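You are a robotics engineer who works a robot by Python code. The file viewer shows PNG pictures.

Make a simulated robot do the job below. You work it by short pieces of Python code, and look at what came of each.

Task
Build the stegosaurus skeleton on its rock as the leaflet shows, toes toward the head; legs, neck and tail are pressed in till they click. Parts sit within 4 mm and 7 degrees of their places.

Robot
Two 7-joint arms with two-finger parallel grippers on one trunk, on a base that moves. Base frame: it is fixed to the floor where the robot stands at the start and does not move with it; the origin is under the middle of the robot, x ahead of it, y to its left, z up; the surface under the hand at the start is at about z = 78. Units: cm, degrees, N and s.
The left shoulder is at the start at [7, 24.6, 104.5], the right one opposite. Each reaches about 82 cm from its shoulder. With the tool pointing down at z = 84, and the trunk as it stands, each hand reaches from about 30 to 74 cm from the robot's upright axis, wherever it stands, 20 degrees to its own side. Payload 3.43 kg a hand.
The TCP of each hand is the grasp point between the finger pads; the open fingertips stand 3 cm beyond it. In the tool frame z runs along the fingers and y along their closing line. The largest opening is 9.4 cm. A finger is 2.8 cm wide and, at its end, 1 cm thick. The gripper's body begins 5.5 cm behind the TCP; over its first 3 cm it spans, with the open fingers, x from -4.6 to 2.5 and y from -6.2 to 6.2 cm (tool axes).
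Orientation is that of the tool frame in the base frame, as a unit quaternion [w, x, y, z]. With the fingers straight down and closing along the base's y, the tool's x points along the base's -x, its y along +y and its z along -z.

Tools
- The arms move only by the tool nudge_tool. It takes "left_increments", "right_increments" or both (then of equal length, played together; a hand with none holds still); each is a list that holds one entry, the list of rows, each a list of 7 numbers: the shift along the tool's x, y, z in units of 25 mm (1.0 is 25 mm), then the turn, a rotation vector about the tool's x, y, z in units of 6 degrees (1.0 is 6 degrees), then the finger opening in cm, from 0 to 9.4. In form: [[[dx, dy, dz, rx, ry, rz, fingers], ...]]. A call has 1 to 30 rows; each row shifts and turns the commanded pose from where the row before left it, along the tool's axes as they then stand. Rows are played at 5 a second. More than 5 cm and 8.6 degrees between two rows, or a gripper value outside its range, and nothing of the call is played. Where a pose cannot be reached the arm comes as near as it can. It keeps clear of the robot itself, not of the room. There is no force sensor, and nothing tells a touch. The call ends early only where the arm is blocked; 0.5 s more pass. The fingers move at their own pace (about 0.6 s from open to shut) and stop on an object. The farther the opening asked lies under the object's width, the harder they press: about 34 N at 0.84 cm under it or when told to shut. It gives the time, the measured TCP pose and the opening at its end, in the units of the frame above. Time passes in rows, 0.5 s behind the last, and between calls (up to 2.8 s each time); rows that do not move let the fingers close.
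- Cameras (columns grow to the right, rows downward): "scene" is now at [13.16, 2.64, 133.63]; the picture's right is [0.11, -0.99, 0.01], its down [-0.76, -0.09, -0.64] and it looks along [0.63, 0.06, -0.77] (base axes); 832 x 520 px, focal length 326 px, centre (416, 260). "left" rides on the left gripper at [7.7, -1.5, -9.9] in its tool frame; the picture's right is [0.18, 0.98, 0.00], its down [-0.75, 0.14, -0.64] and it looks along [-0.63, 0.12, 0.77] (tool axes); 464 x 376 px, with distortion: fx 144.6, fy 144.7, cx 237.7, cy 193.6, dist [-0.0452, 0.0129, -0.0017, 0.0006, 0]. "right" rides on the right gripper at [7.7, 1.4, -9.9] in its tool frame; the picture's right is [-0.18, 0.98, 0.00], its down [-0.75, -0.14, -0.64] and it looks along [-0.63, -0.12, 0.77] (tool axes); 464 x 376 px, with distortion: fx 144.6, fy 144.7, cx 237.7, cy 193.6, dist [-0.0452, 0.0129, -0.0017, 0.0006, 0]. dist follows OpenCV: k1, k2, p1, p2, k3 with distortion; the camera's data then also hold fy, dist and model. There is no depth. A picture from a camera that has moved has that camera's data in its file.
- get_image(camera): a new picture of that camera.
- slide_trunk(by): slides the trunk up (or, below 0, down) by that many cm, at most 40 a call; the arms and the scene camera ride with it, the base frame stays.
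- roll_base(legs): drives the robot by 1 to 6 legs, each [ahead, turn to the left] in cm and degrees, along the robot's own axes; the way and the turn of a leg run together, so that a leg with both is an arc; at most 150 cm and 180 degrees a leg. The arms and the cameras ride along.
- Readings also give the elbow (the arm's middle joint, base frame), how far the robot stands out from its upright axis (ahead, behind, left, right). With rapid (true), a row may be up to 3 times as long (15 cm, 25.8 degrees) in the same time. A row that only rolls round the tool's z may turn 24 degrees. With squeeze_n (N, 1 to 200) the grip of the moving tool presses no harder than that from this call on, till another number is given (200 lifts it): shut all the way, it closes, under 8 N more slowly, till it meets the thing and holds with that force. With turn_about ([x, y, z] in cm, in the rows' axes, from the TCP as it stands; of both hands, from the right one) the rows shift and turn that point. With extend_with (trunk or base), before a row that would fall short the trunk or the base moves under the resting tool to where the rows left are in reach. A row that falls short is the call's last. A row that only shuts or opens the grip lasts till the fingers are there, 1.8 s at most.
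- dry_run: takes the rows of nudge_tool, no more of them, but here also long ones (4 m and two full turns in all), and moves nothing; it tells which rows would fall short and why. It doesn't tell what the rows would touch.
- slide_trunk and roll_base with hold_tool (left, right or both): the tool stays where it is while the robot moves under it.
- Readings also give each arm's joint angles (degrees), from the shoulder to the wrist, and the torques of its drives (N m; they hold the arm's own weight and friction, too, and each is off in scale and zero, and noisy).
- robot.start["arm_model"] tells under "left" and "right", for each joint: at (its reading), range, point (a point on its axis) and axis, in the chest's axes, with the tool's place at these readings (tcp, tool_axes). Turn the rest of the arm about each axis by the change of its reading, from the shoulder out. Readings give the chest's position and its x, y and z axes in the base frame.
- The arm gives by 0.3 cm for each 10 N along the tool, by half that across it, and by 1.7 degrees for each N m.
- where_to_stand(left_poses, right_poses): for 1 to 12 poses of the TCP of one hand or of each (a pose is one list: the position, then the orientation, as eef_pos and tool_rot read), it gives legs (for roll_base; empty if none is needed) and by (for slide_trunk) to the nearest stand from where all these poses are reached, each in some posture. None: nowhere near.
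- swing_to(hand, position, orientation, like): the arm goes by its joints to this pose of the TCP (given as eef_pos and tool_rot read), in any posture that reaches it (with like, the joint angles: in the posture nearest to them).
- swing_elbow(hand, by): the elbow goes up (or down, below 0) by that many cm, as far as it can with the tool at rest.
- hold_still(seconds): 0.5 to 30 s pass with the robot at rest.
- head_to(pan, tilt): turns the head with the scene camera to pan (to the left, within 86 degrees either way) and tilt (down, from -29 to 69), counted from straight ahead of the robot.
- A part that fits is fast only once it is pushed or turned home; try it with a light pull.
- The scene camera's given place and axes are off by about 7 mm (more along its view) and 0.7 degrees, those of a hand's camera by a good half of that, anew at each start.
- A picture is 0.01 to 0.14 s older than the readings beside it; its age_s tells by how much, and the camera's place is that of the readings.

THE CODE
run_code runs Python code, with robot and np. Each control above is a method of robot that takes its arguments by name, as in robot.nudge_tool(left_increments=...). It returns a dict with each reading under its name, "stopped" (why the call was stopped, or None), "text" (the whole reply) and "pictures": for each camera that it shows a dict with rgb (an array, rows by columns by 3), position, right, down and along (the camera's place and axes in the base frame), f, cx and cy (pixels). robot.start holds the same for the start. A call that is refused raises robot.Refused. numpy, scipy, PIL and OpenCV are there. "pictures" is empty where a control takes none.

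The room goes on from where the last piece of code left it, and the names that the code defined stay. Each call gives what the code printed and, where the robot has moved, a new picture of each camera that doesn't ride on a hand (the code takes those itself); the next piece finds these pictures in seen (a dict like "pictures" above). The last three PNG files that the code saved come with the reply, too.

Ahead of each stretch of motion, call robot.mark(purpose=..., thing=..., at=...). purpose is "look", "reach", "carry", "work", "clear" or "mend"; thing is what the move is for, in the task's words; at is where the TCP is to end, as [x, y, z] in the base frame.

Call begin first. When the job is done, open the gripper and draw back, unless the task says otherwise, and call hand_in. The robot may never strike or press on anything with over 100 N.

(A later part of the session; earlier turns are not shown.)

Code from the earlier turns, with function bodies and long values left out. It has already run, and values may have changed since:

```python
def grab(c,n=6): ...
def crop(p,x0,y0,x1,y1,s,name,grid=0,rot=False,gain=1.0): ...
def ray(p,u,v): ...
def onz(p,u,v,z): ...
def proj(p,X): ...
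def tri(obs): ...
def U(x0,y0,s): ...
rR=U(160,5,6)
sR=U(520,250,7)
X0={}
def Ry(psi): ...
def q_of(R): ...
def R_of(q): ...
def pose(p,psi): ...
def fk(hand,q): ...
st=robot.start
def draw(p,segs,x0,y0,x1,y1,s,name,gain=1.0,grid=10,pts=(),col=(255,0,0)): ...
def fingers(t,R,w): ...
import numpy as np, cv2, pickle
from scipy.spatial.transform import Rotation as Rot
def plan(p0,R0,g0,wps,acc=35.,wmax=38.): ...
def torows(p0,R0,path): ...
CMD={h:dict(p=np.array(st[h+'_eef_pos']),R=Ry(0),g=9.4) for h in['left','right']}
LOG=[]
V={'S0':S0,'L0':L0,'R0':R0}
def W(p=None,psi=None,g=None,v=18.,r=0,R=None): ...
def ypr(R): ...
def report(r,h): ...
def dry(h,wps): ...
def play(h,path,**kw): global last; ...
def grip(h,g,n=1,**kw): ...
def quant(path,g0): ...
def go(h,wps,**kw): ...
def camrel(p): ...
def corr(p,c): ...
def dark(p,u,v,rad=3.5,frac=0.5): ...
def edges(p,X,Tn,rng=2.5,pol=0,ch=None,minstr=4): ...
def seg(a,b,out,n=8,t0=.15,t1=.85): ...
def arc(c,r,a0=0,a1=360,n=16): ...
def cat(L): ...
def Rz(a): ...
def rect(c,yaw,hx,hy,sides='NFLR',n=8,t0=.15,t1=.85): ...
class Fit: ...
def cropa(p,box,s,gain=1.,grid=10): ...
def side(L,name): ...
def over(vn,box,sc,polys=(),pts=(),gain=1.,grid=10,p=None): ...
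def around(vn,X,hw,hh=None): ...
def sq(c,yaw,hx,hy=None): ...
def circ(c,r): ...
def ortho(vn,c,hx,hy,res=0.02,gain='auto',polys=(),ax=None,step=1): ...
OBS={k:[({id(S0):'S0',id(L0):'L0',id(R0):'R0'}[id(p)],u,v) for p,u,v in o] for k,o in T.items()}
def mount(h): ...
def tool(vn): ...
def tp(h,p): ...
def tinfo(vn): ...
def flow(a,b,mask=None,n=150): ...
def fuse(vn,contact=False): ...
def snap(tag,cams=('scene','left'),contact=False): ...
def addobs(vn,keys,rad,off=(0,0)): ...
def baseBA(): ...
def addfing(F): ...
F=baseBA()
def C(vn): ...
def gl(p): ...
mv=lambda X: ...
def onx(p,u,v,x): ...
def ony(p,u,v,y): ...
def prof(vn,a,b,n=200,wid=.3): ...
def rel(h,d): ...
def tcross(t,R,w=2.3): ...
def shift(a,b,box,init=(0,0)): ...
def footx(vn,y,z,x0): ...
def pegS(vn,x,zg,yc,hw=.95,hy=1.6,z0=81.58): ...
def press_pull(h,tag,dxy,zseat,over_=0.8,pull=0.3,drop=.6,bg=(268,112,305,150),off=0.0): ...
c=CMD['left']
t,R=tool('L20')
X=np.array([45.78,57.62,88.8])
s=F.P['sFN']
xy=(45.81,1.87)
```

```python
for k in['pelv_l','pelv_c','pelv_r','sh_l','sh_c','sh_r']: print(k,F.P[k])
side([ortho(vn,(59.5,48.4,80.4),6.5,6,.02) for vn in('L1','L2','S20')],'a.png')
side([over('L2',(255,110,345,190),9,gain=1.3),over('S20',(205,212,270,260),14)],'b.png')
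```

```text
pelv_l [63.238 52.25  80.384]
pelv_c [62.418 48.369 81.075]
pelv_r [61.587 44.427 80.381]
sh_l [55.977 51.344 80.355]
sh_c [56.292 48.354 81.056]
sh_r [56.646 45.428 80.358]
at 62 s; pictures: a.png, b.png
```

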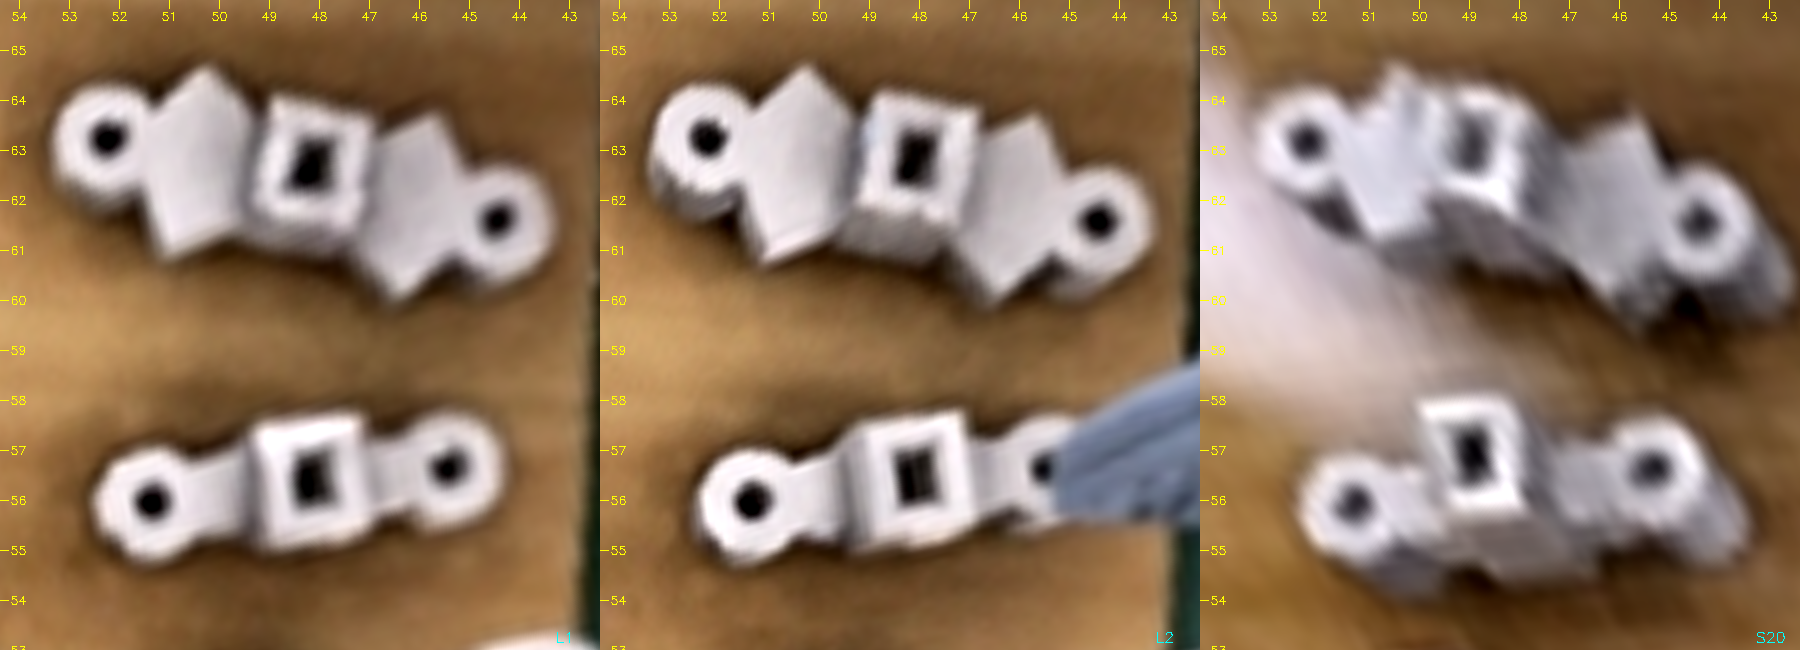

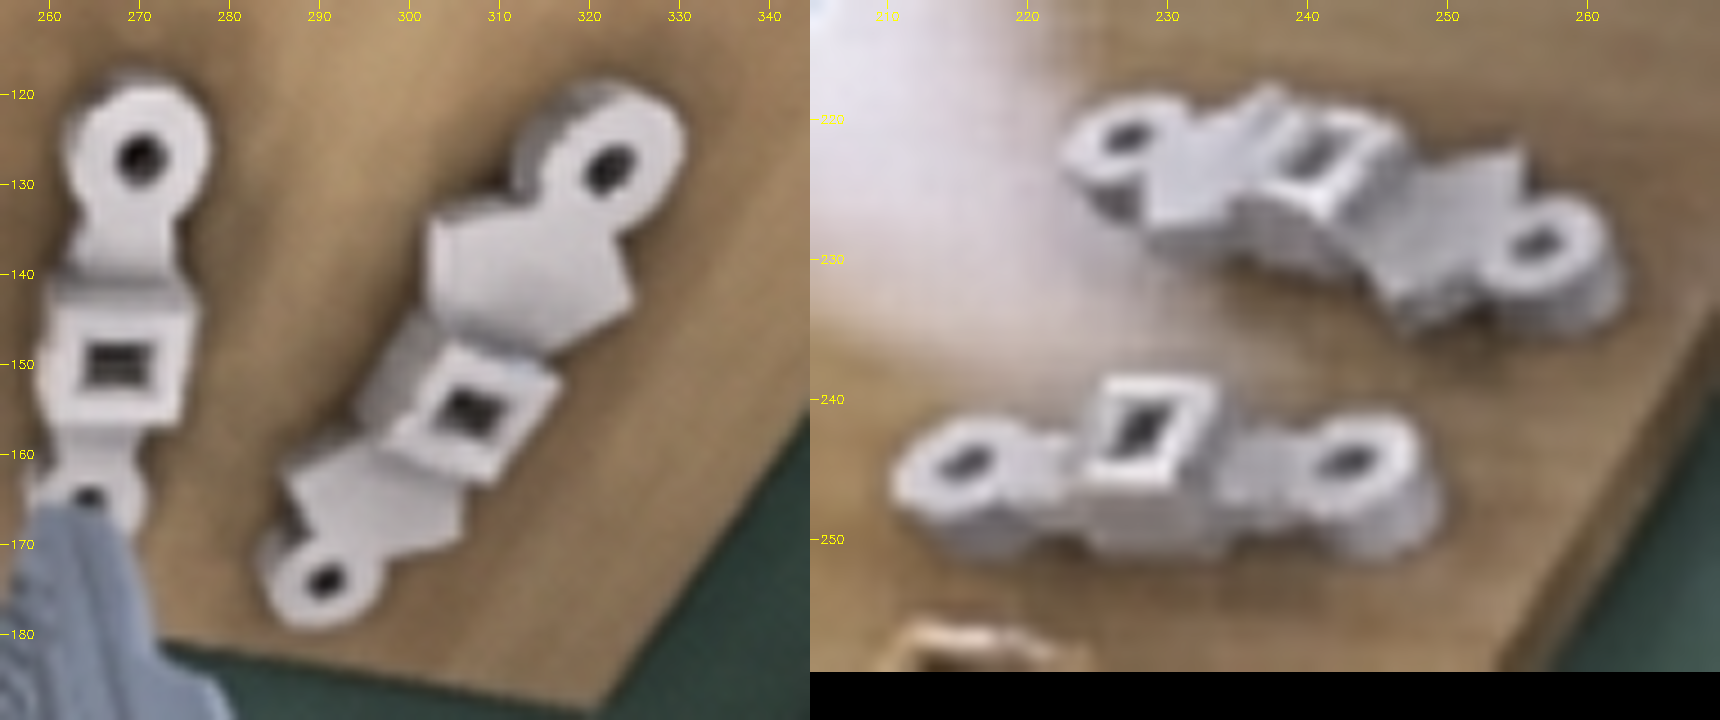

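```python
pc=(F.P['pelv_l']+F.P['pelv_r'])/2; ya=np.degrees(np.arctan2(*(F.P['pelv_l']-F.P['pelv_r'])[[1,0]]))-90
sc_=(F.P['sh_l']+F.P['sh_r'])/2; yb=np.degrees(np.arctan2(*(F.P['sh_l']-F.P['sh_r'])[[1,0]]))-90
print(pc,ya,sc_,yb)
L=[]
for vn,z in(('L2',80.3),('L1',80.3),('L2',81.07)):
    c=np.array([pc[0],pc[1],z]); L.append(ortho(vn,c,2.5,3,.01,ax=(Rz(ya)@[0,-1,0],Rz(ya)@[-1,0,0]),polys=[sq(c,ya,1.2,1.0),gl(sq(c,ya,1.2,1.35))],step=0))
side(L,'a.png')
PIN={'HF':np.array([52.444,21.118,93.5]),'HN':np.array([44.463,20.976,93.5]),'FF':np.array([51.799,2.046,89.65]),'FN':np.array([45.793,1.884,89.65])}
def pinpl(X): return [circ(X,.9),gl(circ(X+[0,0,1.25],.2))]
L=[over(vn,around(vn,PIN[k]+[0,0,.5],hw),sc,pinpl(PIN[k]),grid=0,gain='auto') for vn,k,hw,sc in[('S20','HF',12,14),('S20','HN',12,14),('S20','FF',12,14),('L14','HF',24,7),('L24','FF',24,7)]]
side(L,'b.png')
```

```text
[62.412 48.339 80.382] -11.92003603438718 [56.312 48.386 80.356] 6.447367167527219
at 62 s; pictures: a.png, b.png
```

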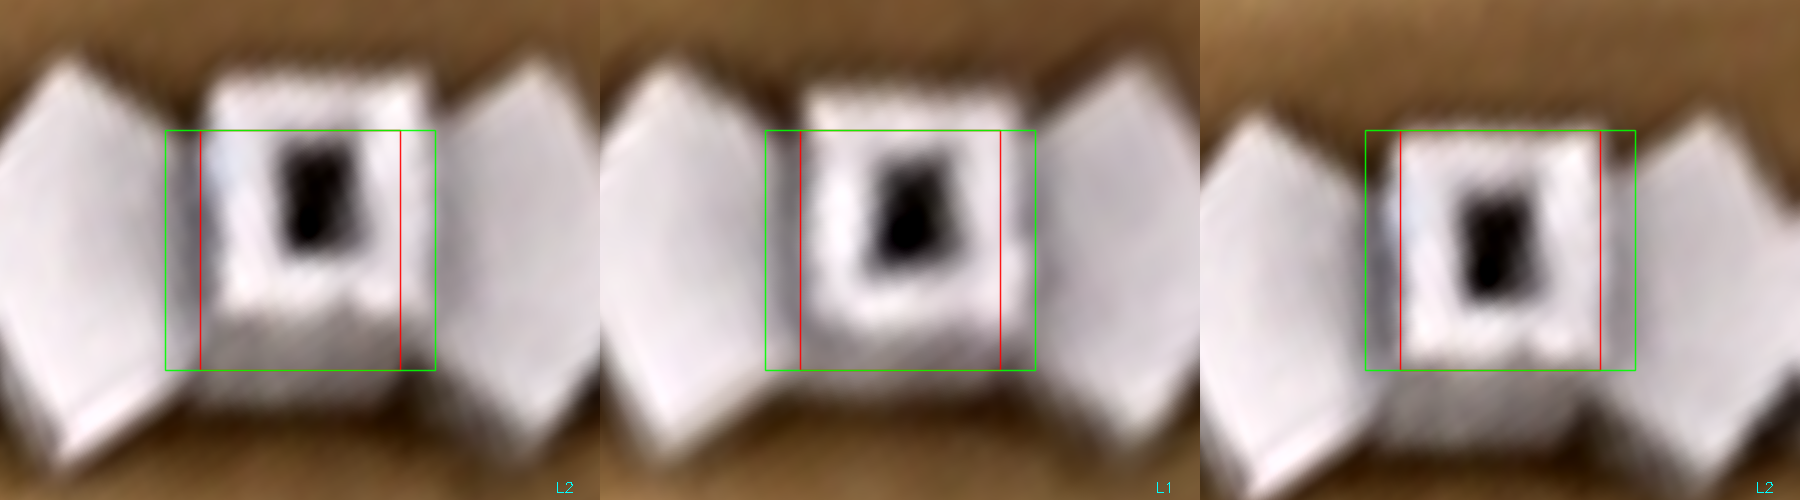

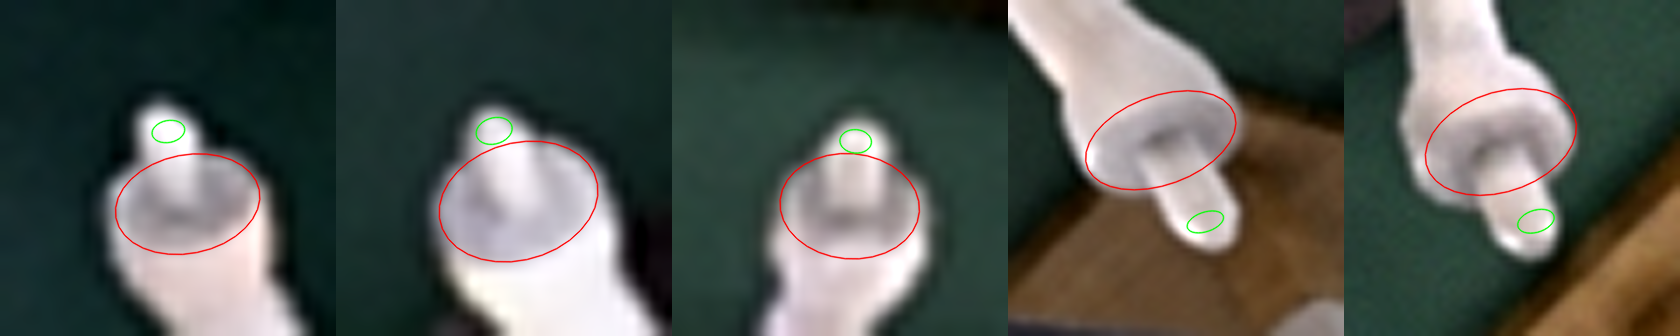

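```python
wps=[W(rel('left',(0,0,11.3)),v=16,r=6),W(tp('left',(pc[0]-3,pc[1]-10,100.5)),-98,4.4,r=8,v=20),W(tp('left',(pc[0],pc[1],90)),-90+ya,v=18,r=3),W(tp('left',(pc[0],pc[1],82.8)),v=8)]
robot.mark(purpose='clear',thing='second front leg',at=[45.85,1.7,89.1])
c=CMD['left']; play('left',[(rel('left',(0,0,-.2)),c['R'],3.6)]*2)
robot.mark(purpose='reach',thing='pelvis',at=[62.41,48.34,82.8])
go('left',wps)
snap(25); t,R=tool('L25'); print(last['left_elbow'])
c=np.array([pc[0],pc[1],81.07]); ax=Rz(ya)[:,1]
pl=[sq(c,ya,1.2,1.0)]+[circ(pc+ax*d,.4) for d in(-4,4)]+[gl(x) for x in tcross(t+R[:,2]*(t[2]-81.07),R,2.2)]
side([over('L25',(185,115,285,225),8,pl),over('L25',(290,130,464,376),4,gain=1.6)[::-1,::-1]],'a.png')
```

```text
left t 63.1 pos [45.8   1.59 89.06] cmd [45.72   1.77  89.133] d [ 0.08  -0.18  -0.073] yaw,tx,ty [-89.028  -0.161  -0.163] grip 3.61 stopped None
   q [130.3, 8.8, 52.2, 97.2, -28.6, -73.6, -4.5] tq [14.41, 2.78, 5.13, -5.15, 0.1, -0.1, -0.03]
left t 69.1 pos [62.56 48.36 82.69] cmd [62.302 48.429 82.85 ] d [ 0.258 -0.069 -0.16 ] yaw,tx,ty [-101.929   -0.089   -0.072] grip 4.43 stopped None
   q [104.5, 42.1, 49.6, 45.8, -33.7, -91.6, -78.2] tq [19.04, -2.41, 4.56, -3.7, -0.05, 0.01, 0.03]
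L25 fused [62.523 48.325 82.727] [-101.93   -0.16   -0.07] meas-cmd-off [ 0.165 -0.02  -0.109] w 4.43
[29.74, 42.17, 108.3]
at 69 s; pictures: scene, a.png
```

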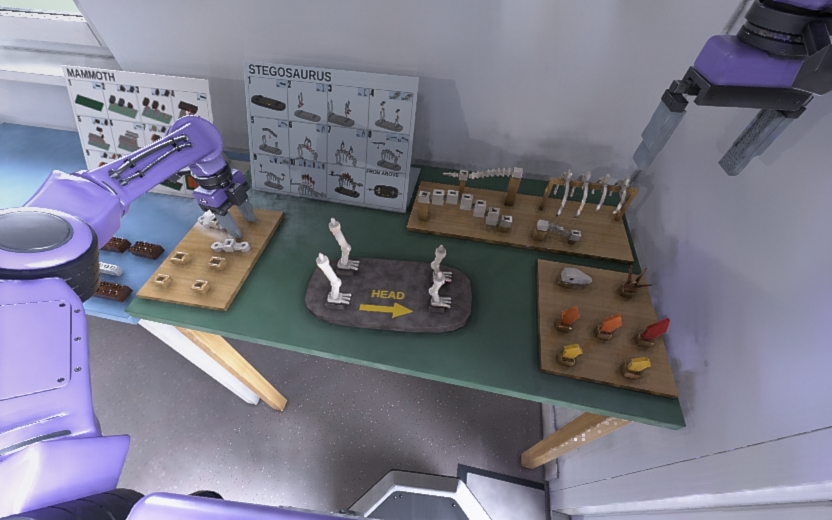

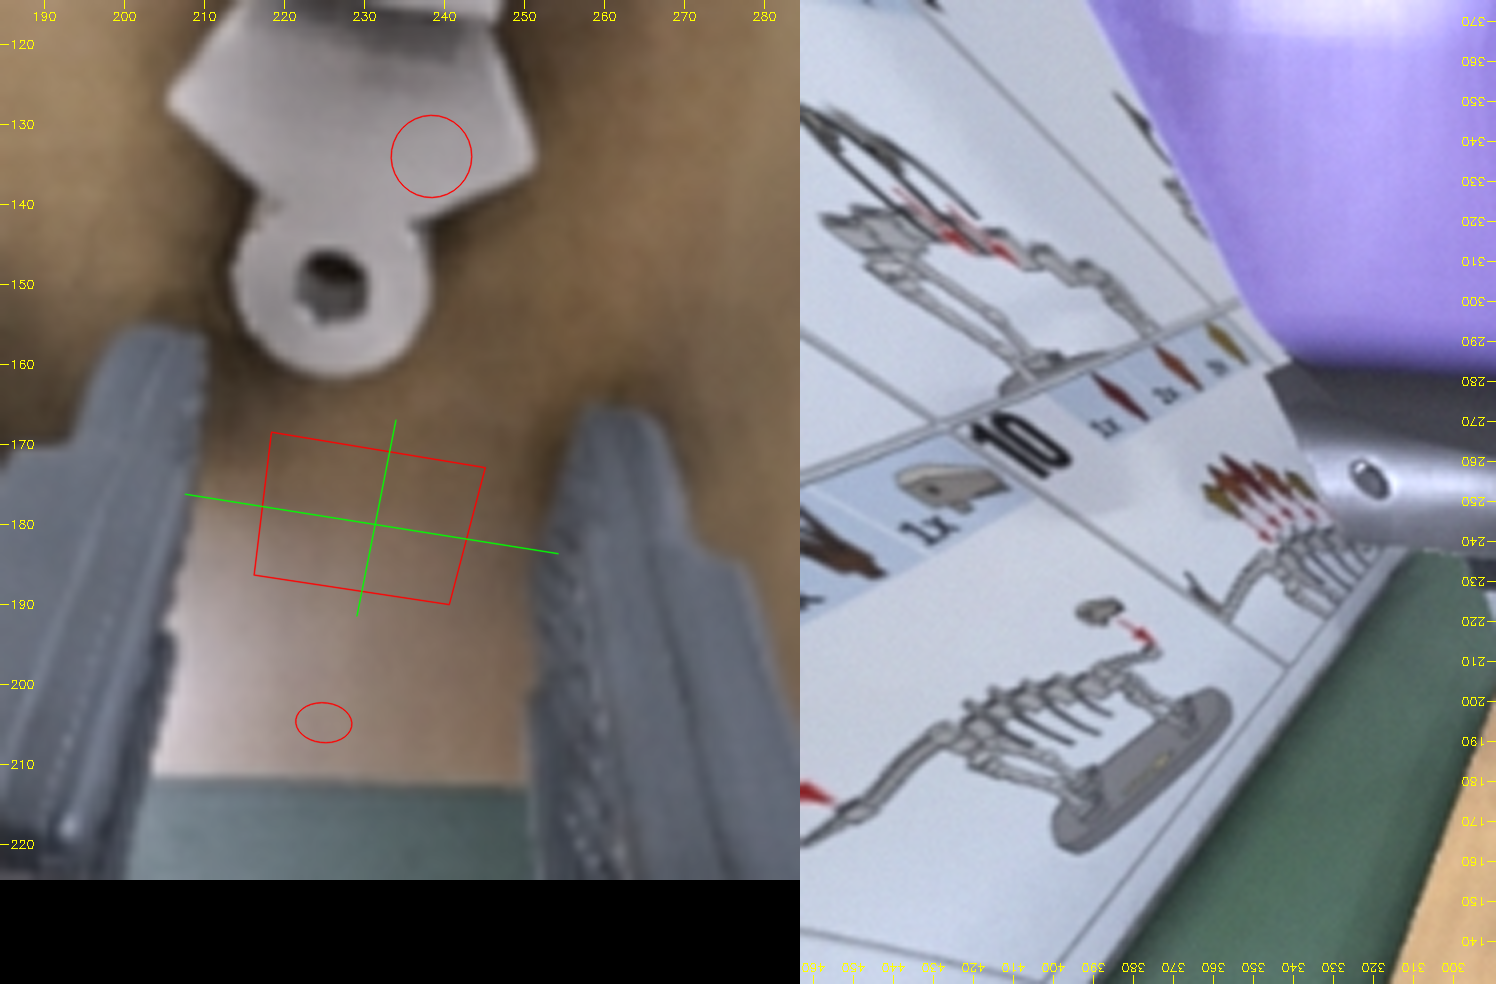

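```python
c0=LOG[-2]['cmd']; path=quant(plan(c0[0],c0[1],c0[2],wps),c0[2])
for p,R,g in path: print(p.round(2),ypr(R)[0].round(1),round(g,2))
side([over('S22',(180,195,290,270),8),over('S25',(180,195,290,270),8)],'a.png')
side([over('L25',(0,0,464,260),3,grid=20)],'b.png')
```

```text
[45.72  1.77 89.82] -89.0 3.6
[45.72  1.77 91.87] -89.0 3.6
[45.72  1.77 94.92] -89.0 3.6
[45.91  2.29 97.72] -89.1 3.6
[46.56  4.03 99.83] -89.6 3.6
[ 47.51   6.59 100.59] -90.2 3.6
[ 48.62   9.59 100.62] -90.9 3.6
[ 49.99  13.29 100.61] -91.8 3.6
[ 51.36  16.98 100.6 ] -92.7 3.6
[ 52.73  20.68 100.59] -93.6 4.01
[ 54.1   24.38 100.58] -94.6 4.01
[ 55.47  28.08 100.57] -95.5 4.01
[ 56.77  31.59 100.57] -96.3 4.01
[ 57.85  34.56 100.28] -97.1 4.01
[58.87 37.45 99.45] -97.9 4.01
[59.77 40.15 98.05] -98.8 4.4
[60.54 42.57 96.15] -99.6 4.4
[61.23 44.84 93.82] -100.5 4.4
[61.75 46.58 91.99] -101.2 4.4
[62.08 47.7  90.34] -101.6 4.4
[62.27 48.31 88.43] -101.9 4.4
[62.3  48.43 86.68] -101.9 4.4
[62.3  48.43 85.1 ] -101.9 4.4
[62.3  48.43 83.54] -101.9 4.4
[62.3  48.43 82.85] -101.9 4.4
at 69 s; pictures: a.png, b.png
```

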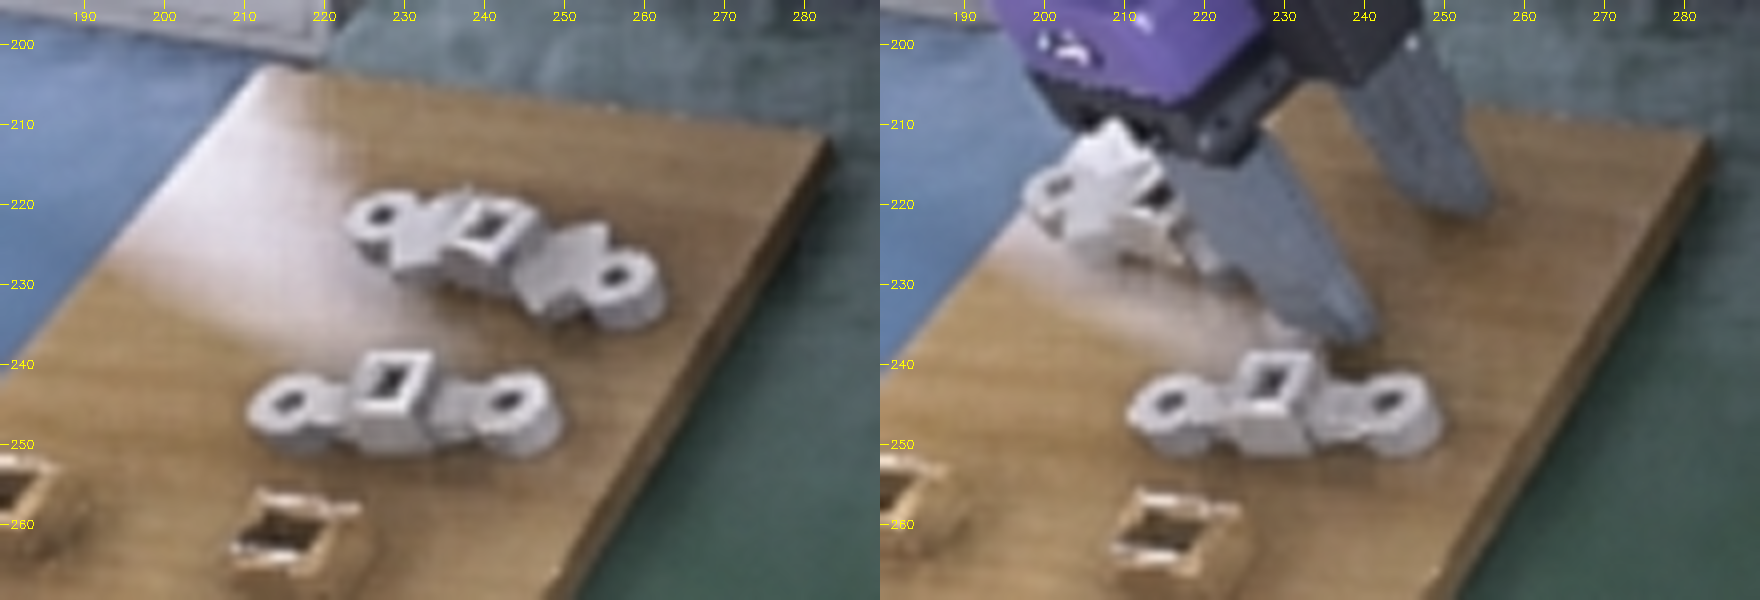

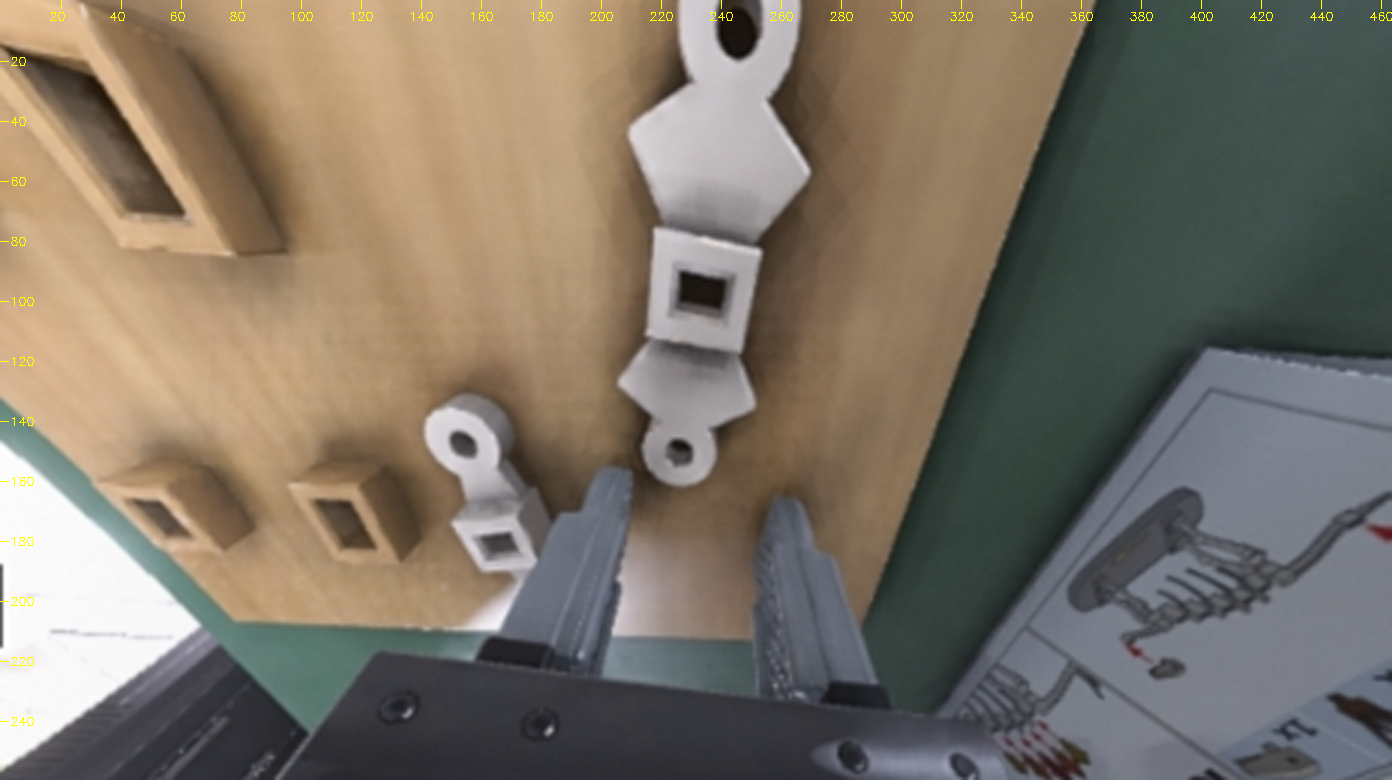

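```python
snap(26)
print('pelvis between the two pictures',shift('L25','L26',(205,60,265,165)))
p=C('L26'); s26=C('S26')
hc=dark(V['L26'],234,96.5,11); hr=dark(V['L26'],226,150.5,6)
print(hc,hr,onz(p,*hc,81.0),onz(p,*hr,80.38))
side([ortho('L26',(63,53.5,80.38),3.5,6.5,.015),ortho('S26',(63,53.5,80.38),3.5,6.5,.015)],'a.png')
```

```text
L26 fused [62.523 48.325 82.727] [-101.93   -0.16   -0.07] meas-cmd-off [ 0.165 -0.02  -0.109] w 4.43
pelvis between the two pictures (array([0., 0.], dtype=float32), 1.0)
(np.float64(233.51042527177097), np.float64(96.8814011424227)) (np.float64(226.37546987626934), np.float64(149.8492979696514)) [62.958 54.841 81.   ] [62.198 50.959 80.38 ]
at 69 s; pictures: a.png
```

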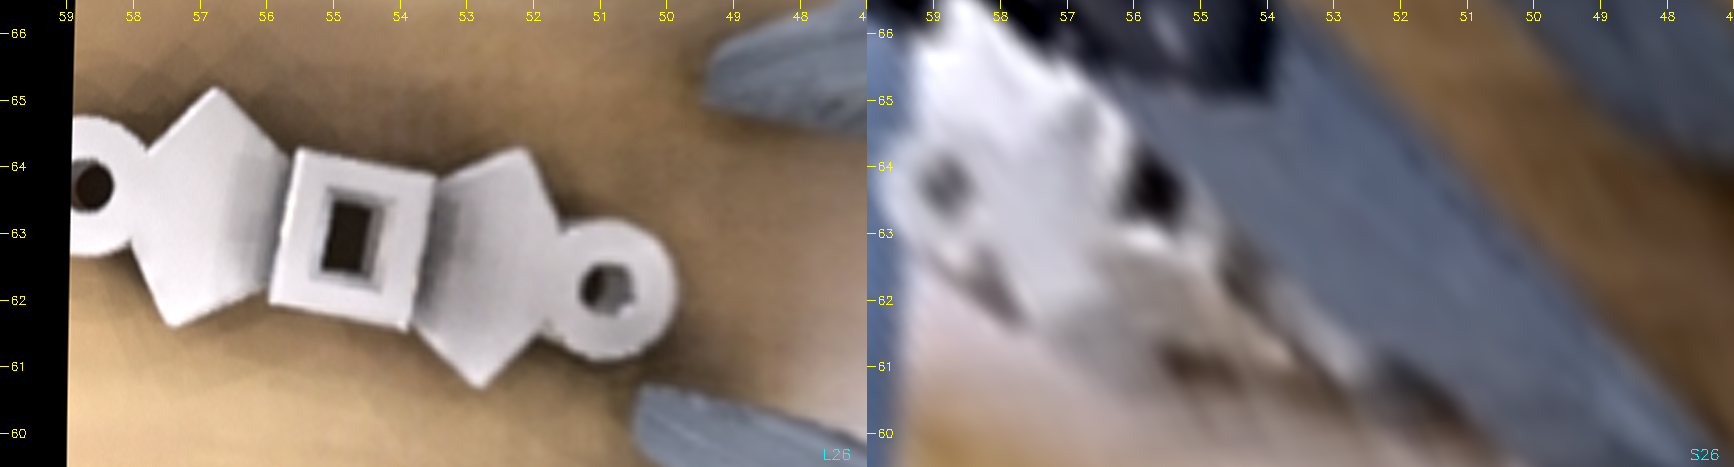

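```python
def chest(rd): return np.array(rd['chest position']),np.array(rd['chest axes']).T
def fkw(h,q,rd):
    cp,cR=chest(rd); p,R,pts=fk(h,q); d=np.array([0,1.36,0])
    return cp+cR@(p+d),cR@R,(pts+d)@cR.T+cp
def swivel(h,pts):
    S,E,Wr=pts[1],pts[3],pts[5]; a=(Wr-S)/np.linalg.norm(Wr-S); up=np.array([0,0,1.])-a[2]*a; up/=np.linalg.norm(up); o=np.cross(up,a)*(1 if h=='left' else -1)
    e=E-S; return np.degrees(np.arctan2(e@o,e@up))
for l in [dict(rd=V['L0']['rd'])]+LOG:
    rd=l['rd']; p,R,pts=fkw('left',rd['left_joint angles'],rd)
    print(rd['time_s'],np.array(rd['left_eef_pos']).round(1),(p-rd['left_eef_pos']).round(1),'elb',rd['left_elbow'],(pts[3]-rd['left_elbow']).round(1),'swivel %.0f'%swivel('left',pts),rd['left_joint angles'],rd['chest position'][2])
rd=last; p,R,pts=fkw('right',rd['right_joint angles'],rd); print(swivel('right',pts),pts)
side([over('R0',(120,0,240,240),4,grid=20,gain=1.0),over('S22',(600,150,760,450),3,grid=20,gain=1.2)],'a.png')
```

```text
0.0 [ 51.5  19.  115. ] [ 0.  -0.1 -0. ] elb [19.23, 25.53, 131.08] [-0.2  1.3 -0.1] swivel 10 [161.1, 3.2, 16.7, 72.4, 26.7, -110.1, 50.4] 104.61
4.3 [ 51.5  48.7 100. ] [0.1 0.1 0.5] elb [18.37, 46.47, 119.9] [-0.3  1.7 -0.2] swivel 59 [152.5, 52.0, 21.4, 78.3, -22.7, -104.9, -53.4] 104.61
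6.2 [51.2 48.7 91.9] [-0.1  0.2  0.4] elb [18.19, 48.61, 117.11] [-0.2  1.3 -0.1] swivel 59 [148.4, 57.4, 19.7, 85.2, -33.7, -92.7, -59.0] 104.61
7.2 [51.3 48.8 91.9] [-0.1  0.1  0.4] elb [18.2, 48.1, 117.25] [-0.1  1.7 -0.2] swivel 59 [148.1, 57.2, 19.8, 84.9, -33.4, -92.7, -59.1] 104.61
10.6 [52.4 21.  95.4] [-0.   0.2  0.1] elb [24.89, 36.29, 124.35] [ 0.1  1.5 -0.2] swivel 41 [142.9, 27.2, 34.4, 94.6, -19.7, -83.1, -30.1] 104.61
11.9 [52.4 20.9 93.4] [0.  0.1 0.2] elb [25.63, 36.08, 123.66] [-0.1  1.6 -0.1] swivel 41 [141.2, 27.0, 33.8, 95.5, -21.9, -79.7, -30.5] 104.61
13.4 [52.5 20.9 92.7] [-0.1  0.1  0.1] elb [25.74, 36.17, 123.27] [-0.1  1.3  0.2] swivel 40 [140.4, 26.7, 33.5, 95.6, -22.8, -78.6, -30.7] 104.61
14.2 [52.6 20.9 92.8] [-0.1  0.   0.1] elb [25.74, 36.15, 123.23] [0.1 1.4 0.2] swivel 40 [140.9, 26.7, 33.4, 95.9, -22.5, -78.6, -30.7] 104.53
14.8 [52.6 21.  92.9] [-0.   0.1 -0.1] elb [25.74, 36.15, 123.23] [0.1 1.4 0.2] swivel 40 [140.7, 26.8, 33.4, 95.6, -22.4, -78.8, -30.9] 104.57
18.9 [51.9 57.3 91.8] [-0.1  0.3  0.5] elb [19.39, 48.85, 115.38] [-0.1  1.3 -0.3] swivel 59 [140.7, 58.6, 22.3, 67.8, -30.8, -97.2, -72.1] 104.55
20.2 [51.8 57.4 91.9] [0.  0.2 0.4] elb [19.06, 48.74, 115.1] [ 0.2  1.5 -0. ] swivel 59 [141.0, 58.7, 22.2, 68.1, -30.9, -97.1, -71.8] 104.55
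24.8 [44.4 21.2 95. ] [0.1 0.1 0. ] elb [20.67, 40.05, 125.23] [-0.4  1.5 -0.1] swivel 45 [153.2, 35.6, 33.1, 114.4, -25.4, -80.3, -21.7] 104.51
26.9 [44.4 21.  92.5] [-0.   0.2  0.3] elb [21.28, 39.81, 124.71] [-0.2  1.5  0.1] swivel 44 [150.7, 35.1, 32.1, 115.5, -29.3, -75.9, -22.0] 104.68
28.0 [44.5 21.  93.2] [ 0.1  0.1 -0.1] elb [21.17, 39.85, 124.97] [-0.1  1.4 -0.3] swivel 44 [151.3, 35.0, 32.3, 115.1, -28.1, -76.9, -22.1] 104.42
30.3 [44.5 21.  92.6] [-0.   0.2  0.1] elb [21.24, 39.99, 124.48] [-0.2  1.2  0.4] swivel 44 [150.7, 34.8, 31.7, 115.3, -29.1, -75.6, -22.6] 104.66
31.4 [44.6 21.  92.6] [0.1 0.1 0.1] elb [21.07, 39.8, 124.89] [ 0.1  1.3 -0.2] swivel 44 [151.2, 34.7, 31.7, 115.5, -28.7, -75.7, -22.5] 104.46
32.0 [44.6 21.2 92.7] [0.1 0.  0.1] elb [21.24, 40.0, 125.22] [-0.1  1.2 -0.4] swivel 44 [151.3, 34.8, 31.7, 115.4, -28.6, -75.8, -22.6] 104.5
36.4 [45.3 49.1 88.3] [0.  0.2 0.3] elb [12.13, 53.02, 107.82] [ 0.   1.4 -0.1] swivel 85 [148.1, 82.1, 32.6, 100.0, -49.2, -108.6, -44.2] 104.43
37.2 [45.3 49.1 88.3] [0.  0.2 0.3] elb [12.13, 53.02, 107.82] [ 0.   1.4 -0.1] swivel 85 [148.1, 82.1, 32.6, 99.8, -49.0, -108.7, -44.4] 104.43
42.7 [51.7  2.  91.7] [-0.1  0.2 -0.2] elb [31.55, 25.59, 120.3] [-0.1  1.4 -0. ] swivel 43 [126.2, 6.5, 52.8, 82.1, -23.5, -83.1, -10.1] 104.72
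45.1 [51.7  1.8 89. ] [ 0.   0.1 -0.1] elb [32.44, 25.19, 118.73] [-0.3  1.5  0.3] swivel 45 [123.0, 6.2, 52.5, 82.0, -27.0, -80.5, -10.2] 104.78
46.0 [51.7  1.8 89. ] [ 0.1  0.2 -0.2] elb [31.98, 25.55, 118.9] [0.3 1.3 0.1] swivel 44 [123.4, 6.3, 52.4, 82.4, -26.8, -80.3, -10.1] 104.65
46.6 [51.8  2.1 89.2] [ 0.1  0.  -0.2] elb [32.26, 25.57, 119.01] [0.  1.3 0.1] swivel 44 [123.5, 6.4, 52.3, 82.4, -26.8, -80.2, -10.0] 104.72
52.6 [45.8 57.5 88.1] [0.  0.3 0.5] elb [12.34, 53.21, 108.19] [ 0.1  1.2 -0.2] swivel 83 [146.6, 81.2, 31.8, 85.0, -48.8, -107.9, -59.1] 104.51
53.4 [45.8 57.5 88. ] [0.1 0.4 0.7] elb [12.34, 53.21, 108.19] [ 0.1  1.2 -0.2] swivel 83 [146.6, 81.1, 31.8, 84.8, -48.7, -107.8, -59.3] 104.51
59.4 [45.9  1.8 91.2] [ 0.1  0.2 -0. ] elb [29.87, 27.13, 122.69] [-0.1  1.4 -0.3] swivel 42 [131.8, 9.7, 53.8, 96.2, -25.8, -77.6, -4.1] 104.54
61.4 [45.8  1.6 89. ] [-0.   0.3 -0.1] elb [30.47, 26.45, 121.51] [-0.3  1.6  0.3] swivel 42 [129.9, 8.6, 52.2, 96.9, -28.9, -73.7, -4.4] 104.72
62.3 [45.8  1.6 89. ] [ 0.   0.3 -0.3] elb [30.31, 26.51, 121.89] [ 0.   1.6 -0.2] swivel 42 [130.3, 8.7, 52.2, 97.2, -28.6, -73.7, -4.4] 104.47
63.1 [45.8  1.6 89.1] [ 0.1  0.3 -0.2] elb [30.31, 26.51, 121.89] [ 0.   1.6 -0.2] swivel 42 [130.3, 8.8, 52.2, 97.2, -28.6, -73.6, -4.5] 104.5
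69.1 [62.6 48.4 82.7] [-0.1  0.3  0.3] elb [29.74, 42.17, 108.3] [ 0.   1.6 -0. ] swivel 58 [104.5, 42.1, 49.6, 45.8, -33.7, -91.6, -78.2] 104.51
5.358803463510357 [[  7.01  -16.303 104.361]
 [  7.01  -23.224 104.362]
 [  9.379 -23.99  112.686]
 [ 17.756 -25.854 131.274]
 [ 28.637 -26.515 133.419]
 [ 51.297 -27.387 131.692]
 [ 51.297 -27.327 126.191]]
at 69 s; pictures: a.png
```

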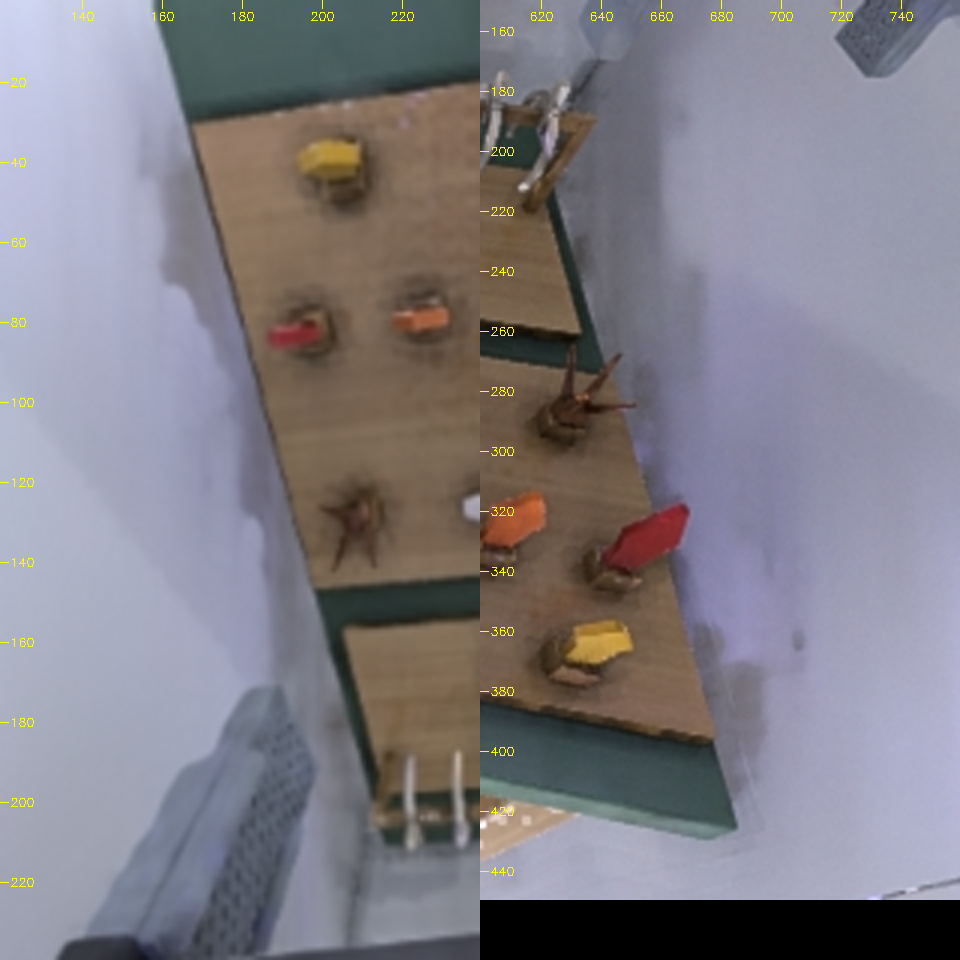

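```python
for n,(u,v,z) in dict(sk0=(541,405,0),sk1=(545,478,0),tcorner=(685.5,425.5,78),tedge=(641,270,78),leg=(521,460,0)).items(): print(n,onz(C('S0'),u,v,z))
print('table edge R0',onz(C('R0'),159,0,78),onz(C('R0'),206,180,78))
side([over('R0',(190,185,240,245),9,gain='auto'),over('L0',(0,170,80,230),9,gain='auto'),over('S22',(615,140,665,200),9,gain='auto'),over('S22',(715,0,765,60),9,gain='auto')],'a.png')
def fkb(h,q,base=(0,0,0),dz=0):
    p,R,pts=fk(h,q); cp=np.array([0.01,1.39,104.55+dz]); cR=Rot.from_rotvec([-0.013,0,0]).as_matrix(); X=Rot.from_rotvec([-0.0122,0,0]).as_matrix()
    B=Rz(base[2])@X; o=np.array([base[0],base[1],0]); return B@(cp+cR@p)+o,B@cR@R,(cp+pts@cR.T)@B.T+o
def jac(h,q,base,dz):
    p,R,pts=fkb(h,q,base,dz); J=np.zeros((6,7))
    for i in range(7):
        d=q.copy(); d[i]+=.01; p2,R2,_=fkb(h,d,base,dz); J[:3,i]=(p2-p)/.01; J[3:,i]=np.degrees(Rot.from_matrix(R2@R.T).as_rotvec())/.01
    return p,R,J
def track(h,q,path,base=(0,0,0),dz=0,w=np.ones(7)):
    q=np.array(q,float); out=[]
    for pt,Rt,g in path:
        for it in range(3):
            p,R,J=jac(h,q,base,dz); e=np.r_[pt-p,np.degrees(Rot.from_matrix(Rt@R.T).as_rotvec())]; Jw=J/w
            q=q+Jw.T@np.linalg.solve(Jw@J.T+1e-4*np.eye(6),e)
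        out.append(q.copy())
    return out
prev=dict(rd=V['L0']['rd'],cmd=(np.array(st['left_eef_pos']),Ry(0),9.4))
for l in LOG:
    if np.linalg.norm(l['cmd'][0]-prev['cmd'][0])>5:
        path=plan(prev['cmd'][0],prev['cmd'][1],4,[dict(p=l['cmd'][0],R=l['cmd'][1])])
        q=track('left',prev['rd']['left_joint angles'],path)[-1]; qa=np.array(l['rd']['left_joint angles'])
        print(l['rd']['time_s'],'pinv swivel %.0f actual %.0f'%(swivel('left',fkb('left',q)[2]),swivel('left',fkb('left',qa)[2])),q.round(0),qa,(fkb('left',qa)[0]-l['rd']['left_eef_pos']).round(1))
    prev=l
```

```text
sk0 [ 54.445 -42.692   0.   ]
sk1 [ 30.318 -40.926   0.   ]
tcorner [ 29.782 -38.839  78.   ]
tedge [ 61.174 -41.874  78.   ]
leg [ 34.828 -33.2     0.   ]
table edge R0 [ 30.001 -38.598  78.   ] [ 71.711 -43.232  78.   ]
4.3 pinv swivel 60 actual 59 [ 153.   52.   22.   78.  -23. -105.  -53.] [ 152.5   52.    21.4   78.3  -22.7 -104.9  -53.4] [ 0.1 -0.1 -0.2]
6.2 pinv swivel 61 actual 60 [148.  58.  21.  85. -34. -94. -59.] [148.4  57.4  19.7  85.2 -33.7 -92.7 -59. ] [-0.1 -0.  -0.2]
10.6 pinv swivel 42 actual 42 [143.  27.  34.  95. -19. -83. -30.] [142.9  27.2  34.4  94.6 -19.7 -83.1 -30.1] [-0.   0.  -0.2]
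18.9 pinv swivel 59 actual 60 [142.  58.  21.  68. -30. -97. -72.] [140.7  58.6  22.3  67.8 -30.8 -97.2 -72.1] [-0.1  0.1 -0.2]
24.8 pinv swivel 45 actual 45 [154.  35.  32. 114. -25. -80. -23.] [153.2  35.6  33.1 114.4 -25.4 -80.3 -21.7] [ 0.  -0.1 -0.1]
36.4 pinv swivel 69 actual 85 [166.  69.   5. 100. -44. -93. -54.] [ 148.1   82.1   32.6  100.   -49.2 -108.6  -44.2] [-0.   0.  -0.1]
42.7 pinv swivel 47 actual 44 [125.   8.  55.  82. -25. -85.  -8.] [126.2   6.5  52.8  82.1 -23.5 -83.1 -10.1] [-0.  -0.1 -0.4]
52.6 pinv swivel 83 actual 84 [ 151.   80.   26.   85.  -48. -107.  -60.] [ 146.6   81.2   31.8   85.   -48.8 -107.9  -59.1] [-0.  -0.  -0.1]
59.4 pinv swivel 46 actual 43 [130.  12.  56.  96. -28. -80.  -1.] [131.8   9.7  53.8  96.2 -25.8 -77.6  -4.1] [ 0.  -0.1 -0. ]
69.1 pinv swivel 56 actual 59 [106.  42.  47.  46. -32. -91. -79.] [104.5  42.1  49.6  45.8 -33.7 -91.6 -78.2] [-0.1 -0.1 -0.2]
at 69 s; pictures: none, as the robot has not moved
```

View /workdir/runs/start0/a.png

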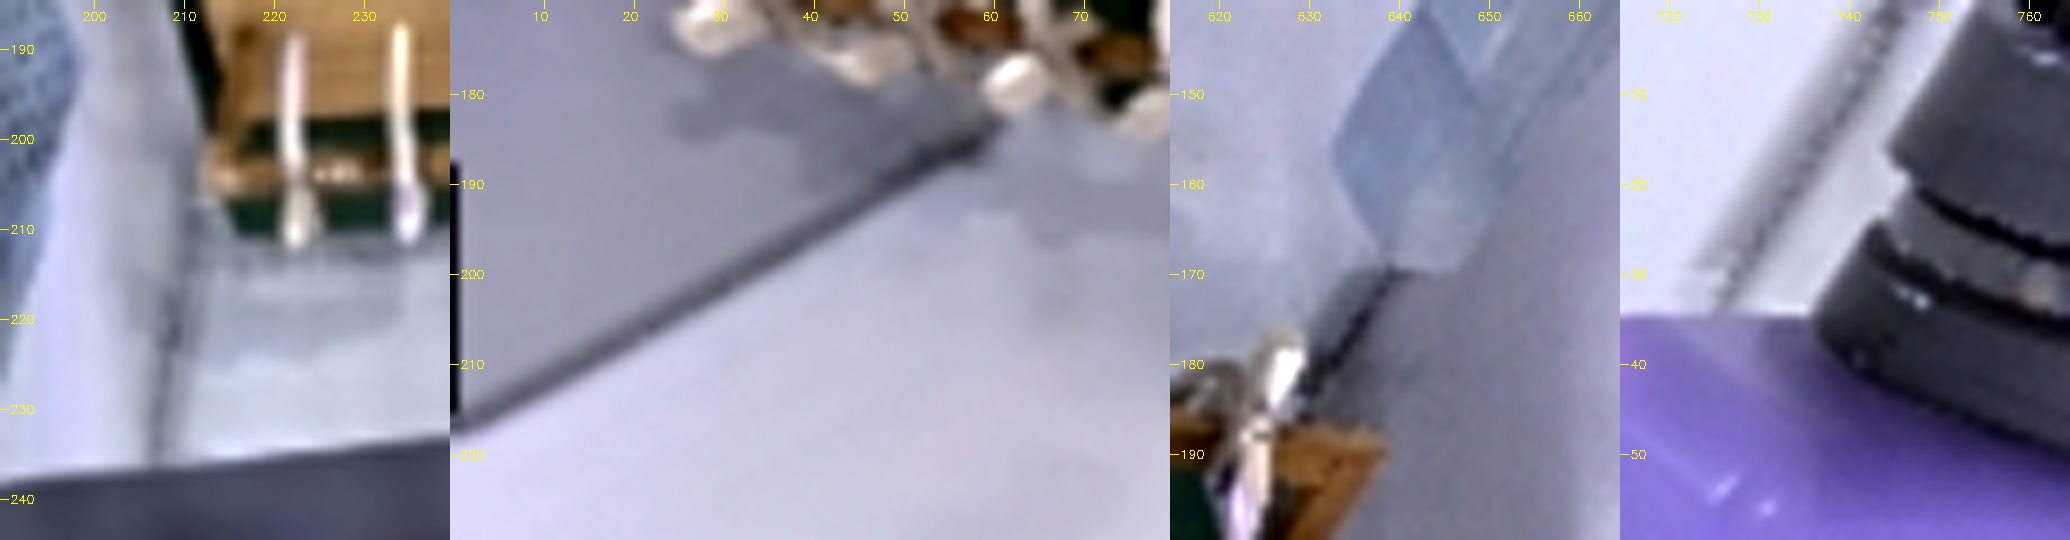

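```python
A=[];b=[]
for vn,u,v in[('R0',207.3,230),('R0',208.5,220),('L0',10,212.3),('L0',40,195.5),('S0',634.5,176.5),('S0',736,17.5)]:
    o,d=ray(C(vn),u,v); n=np.array([-d[1],d[0]]);n/=np.linalg.norm(n); A.append(n);b.append(n@o[:2])
xy=np.linalg.lstsq(np.array(A),np.array(b),rcond=None)[0]; print('corner',xy,np.array(A)@xy-b)
for k in['neck_root','tail_root','rib1','rib2','rib3','rib4','skull','red','or1','or2','ye1','ye2']:
    X0[k],e=tri([(C(vn),u,v) for vn,u,v in OBS[k]]); print(k,X0[k].round(2),e)
print('spikes',tri([(C('S0'),*sR(775,258)),(C('R0'),*rR(298,748))]))
for i in range(1,8): print(F.P['sp%d'%i])
print(F.P['neck_sock'])
```

```text
corner [ 90.914 -48.   ] [-0.106  0.186  0.005  0.021 -0.127  0.024]
neck_root [ 67.48 -19.96  83.79] [[0.2, 1.2], [-0.2, 0.1], [0.5, 0.6]]
tail_root [ 78.53 -14.33  89.13] [[0.4, 1.3], [-0.0, 0.4], [0.5, 0.5]]
rib1 [ 77.11 -25.15  90.67] [[0.6, 1.4], [-0.2, 0.7], [0.5, 0.2]]
rib2 [ 76.64 -28.96  90.83] [[0.7, 1.1], [-0.2, 0.9], [0.5, -0.2]]
rib3 [ 76.17 -32.85  90.96] [[0.5, 0.8], [-0.1, 0.5], [0.4, 0.0]]
rib4 [ 75.76 -36.83  90.87] [[0.1, 0.6], [-0.3, 0.5], [0.2, -0.1]]
skull [ 54.38 -28.25  81.83] [[0.6, 0.5], [0.4, 0.3]]
red [ 43.21 -35.49  87.45] [[-0.6, -0.3], [-0.4, -0.2]]
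or1 [ 44.69 -21.97  85.95] [[0.8, 0.7], [0.7, 0.6]]
or2 [ 43.95 -28.8   86.15] [[-0.0, -0.0], [-0.0, -0.0]]
ye1 [ 38.36 -21.29  84.73] [[0.0, 0.0], [0.0, 0.0]]
ye2 [ 37.3  -31.69  84.72] [[0.0, 0.0], [0.0, 0.0]]
spikes (array([ 53.676, -35.607,  81.601]), [[-0.1, -0.1], [-0.1, -0.1]])
[71.011  6.666 86.537]
[70.821  3.514 87.406]
[70.615  0.422 87.727]
[70.226 -2.732 87.274]
[69.613 -5.895 86.402]
[69.682 -9.18  84.435]
[ 69.26  -12.321  82.652]
[ 66.854 -27.434  82.186]
at 69 s; pictures: none, as the robot has not moved
```

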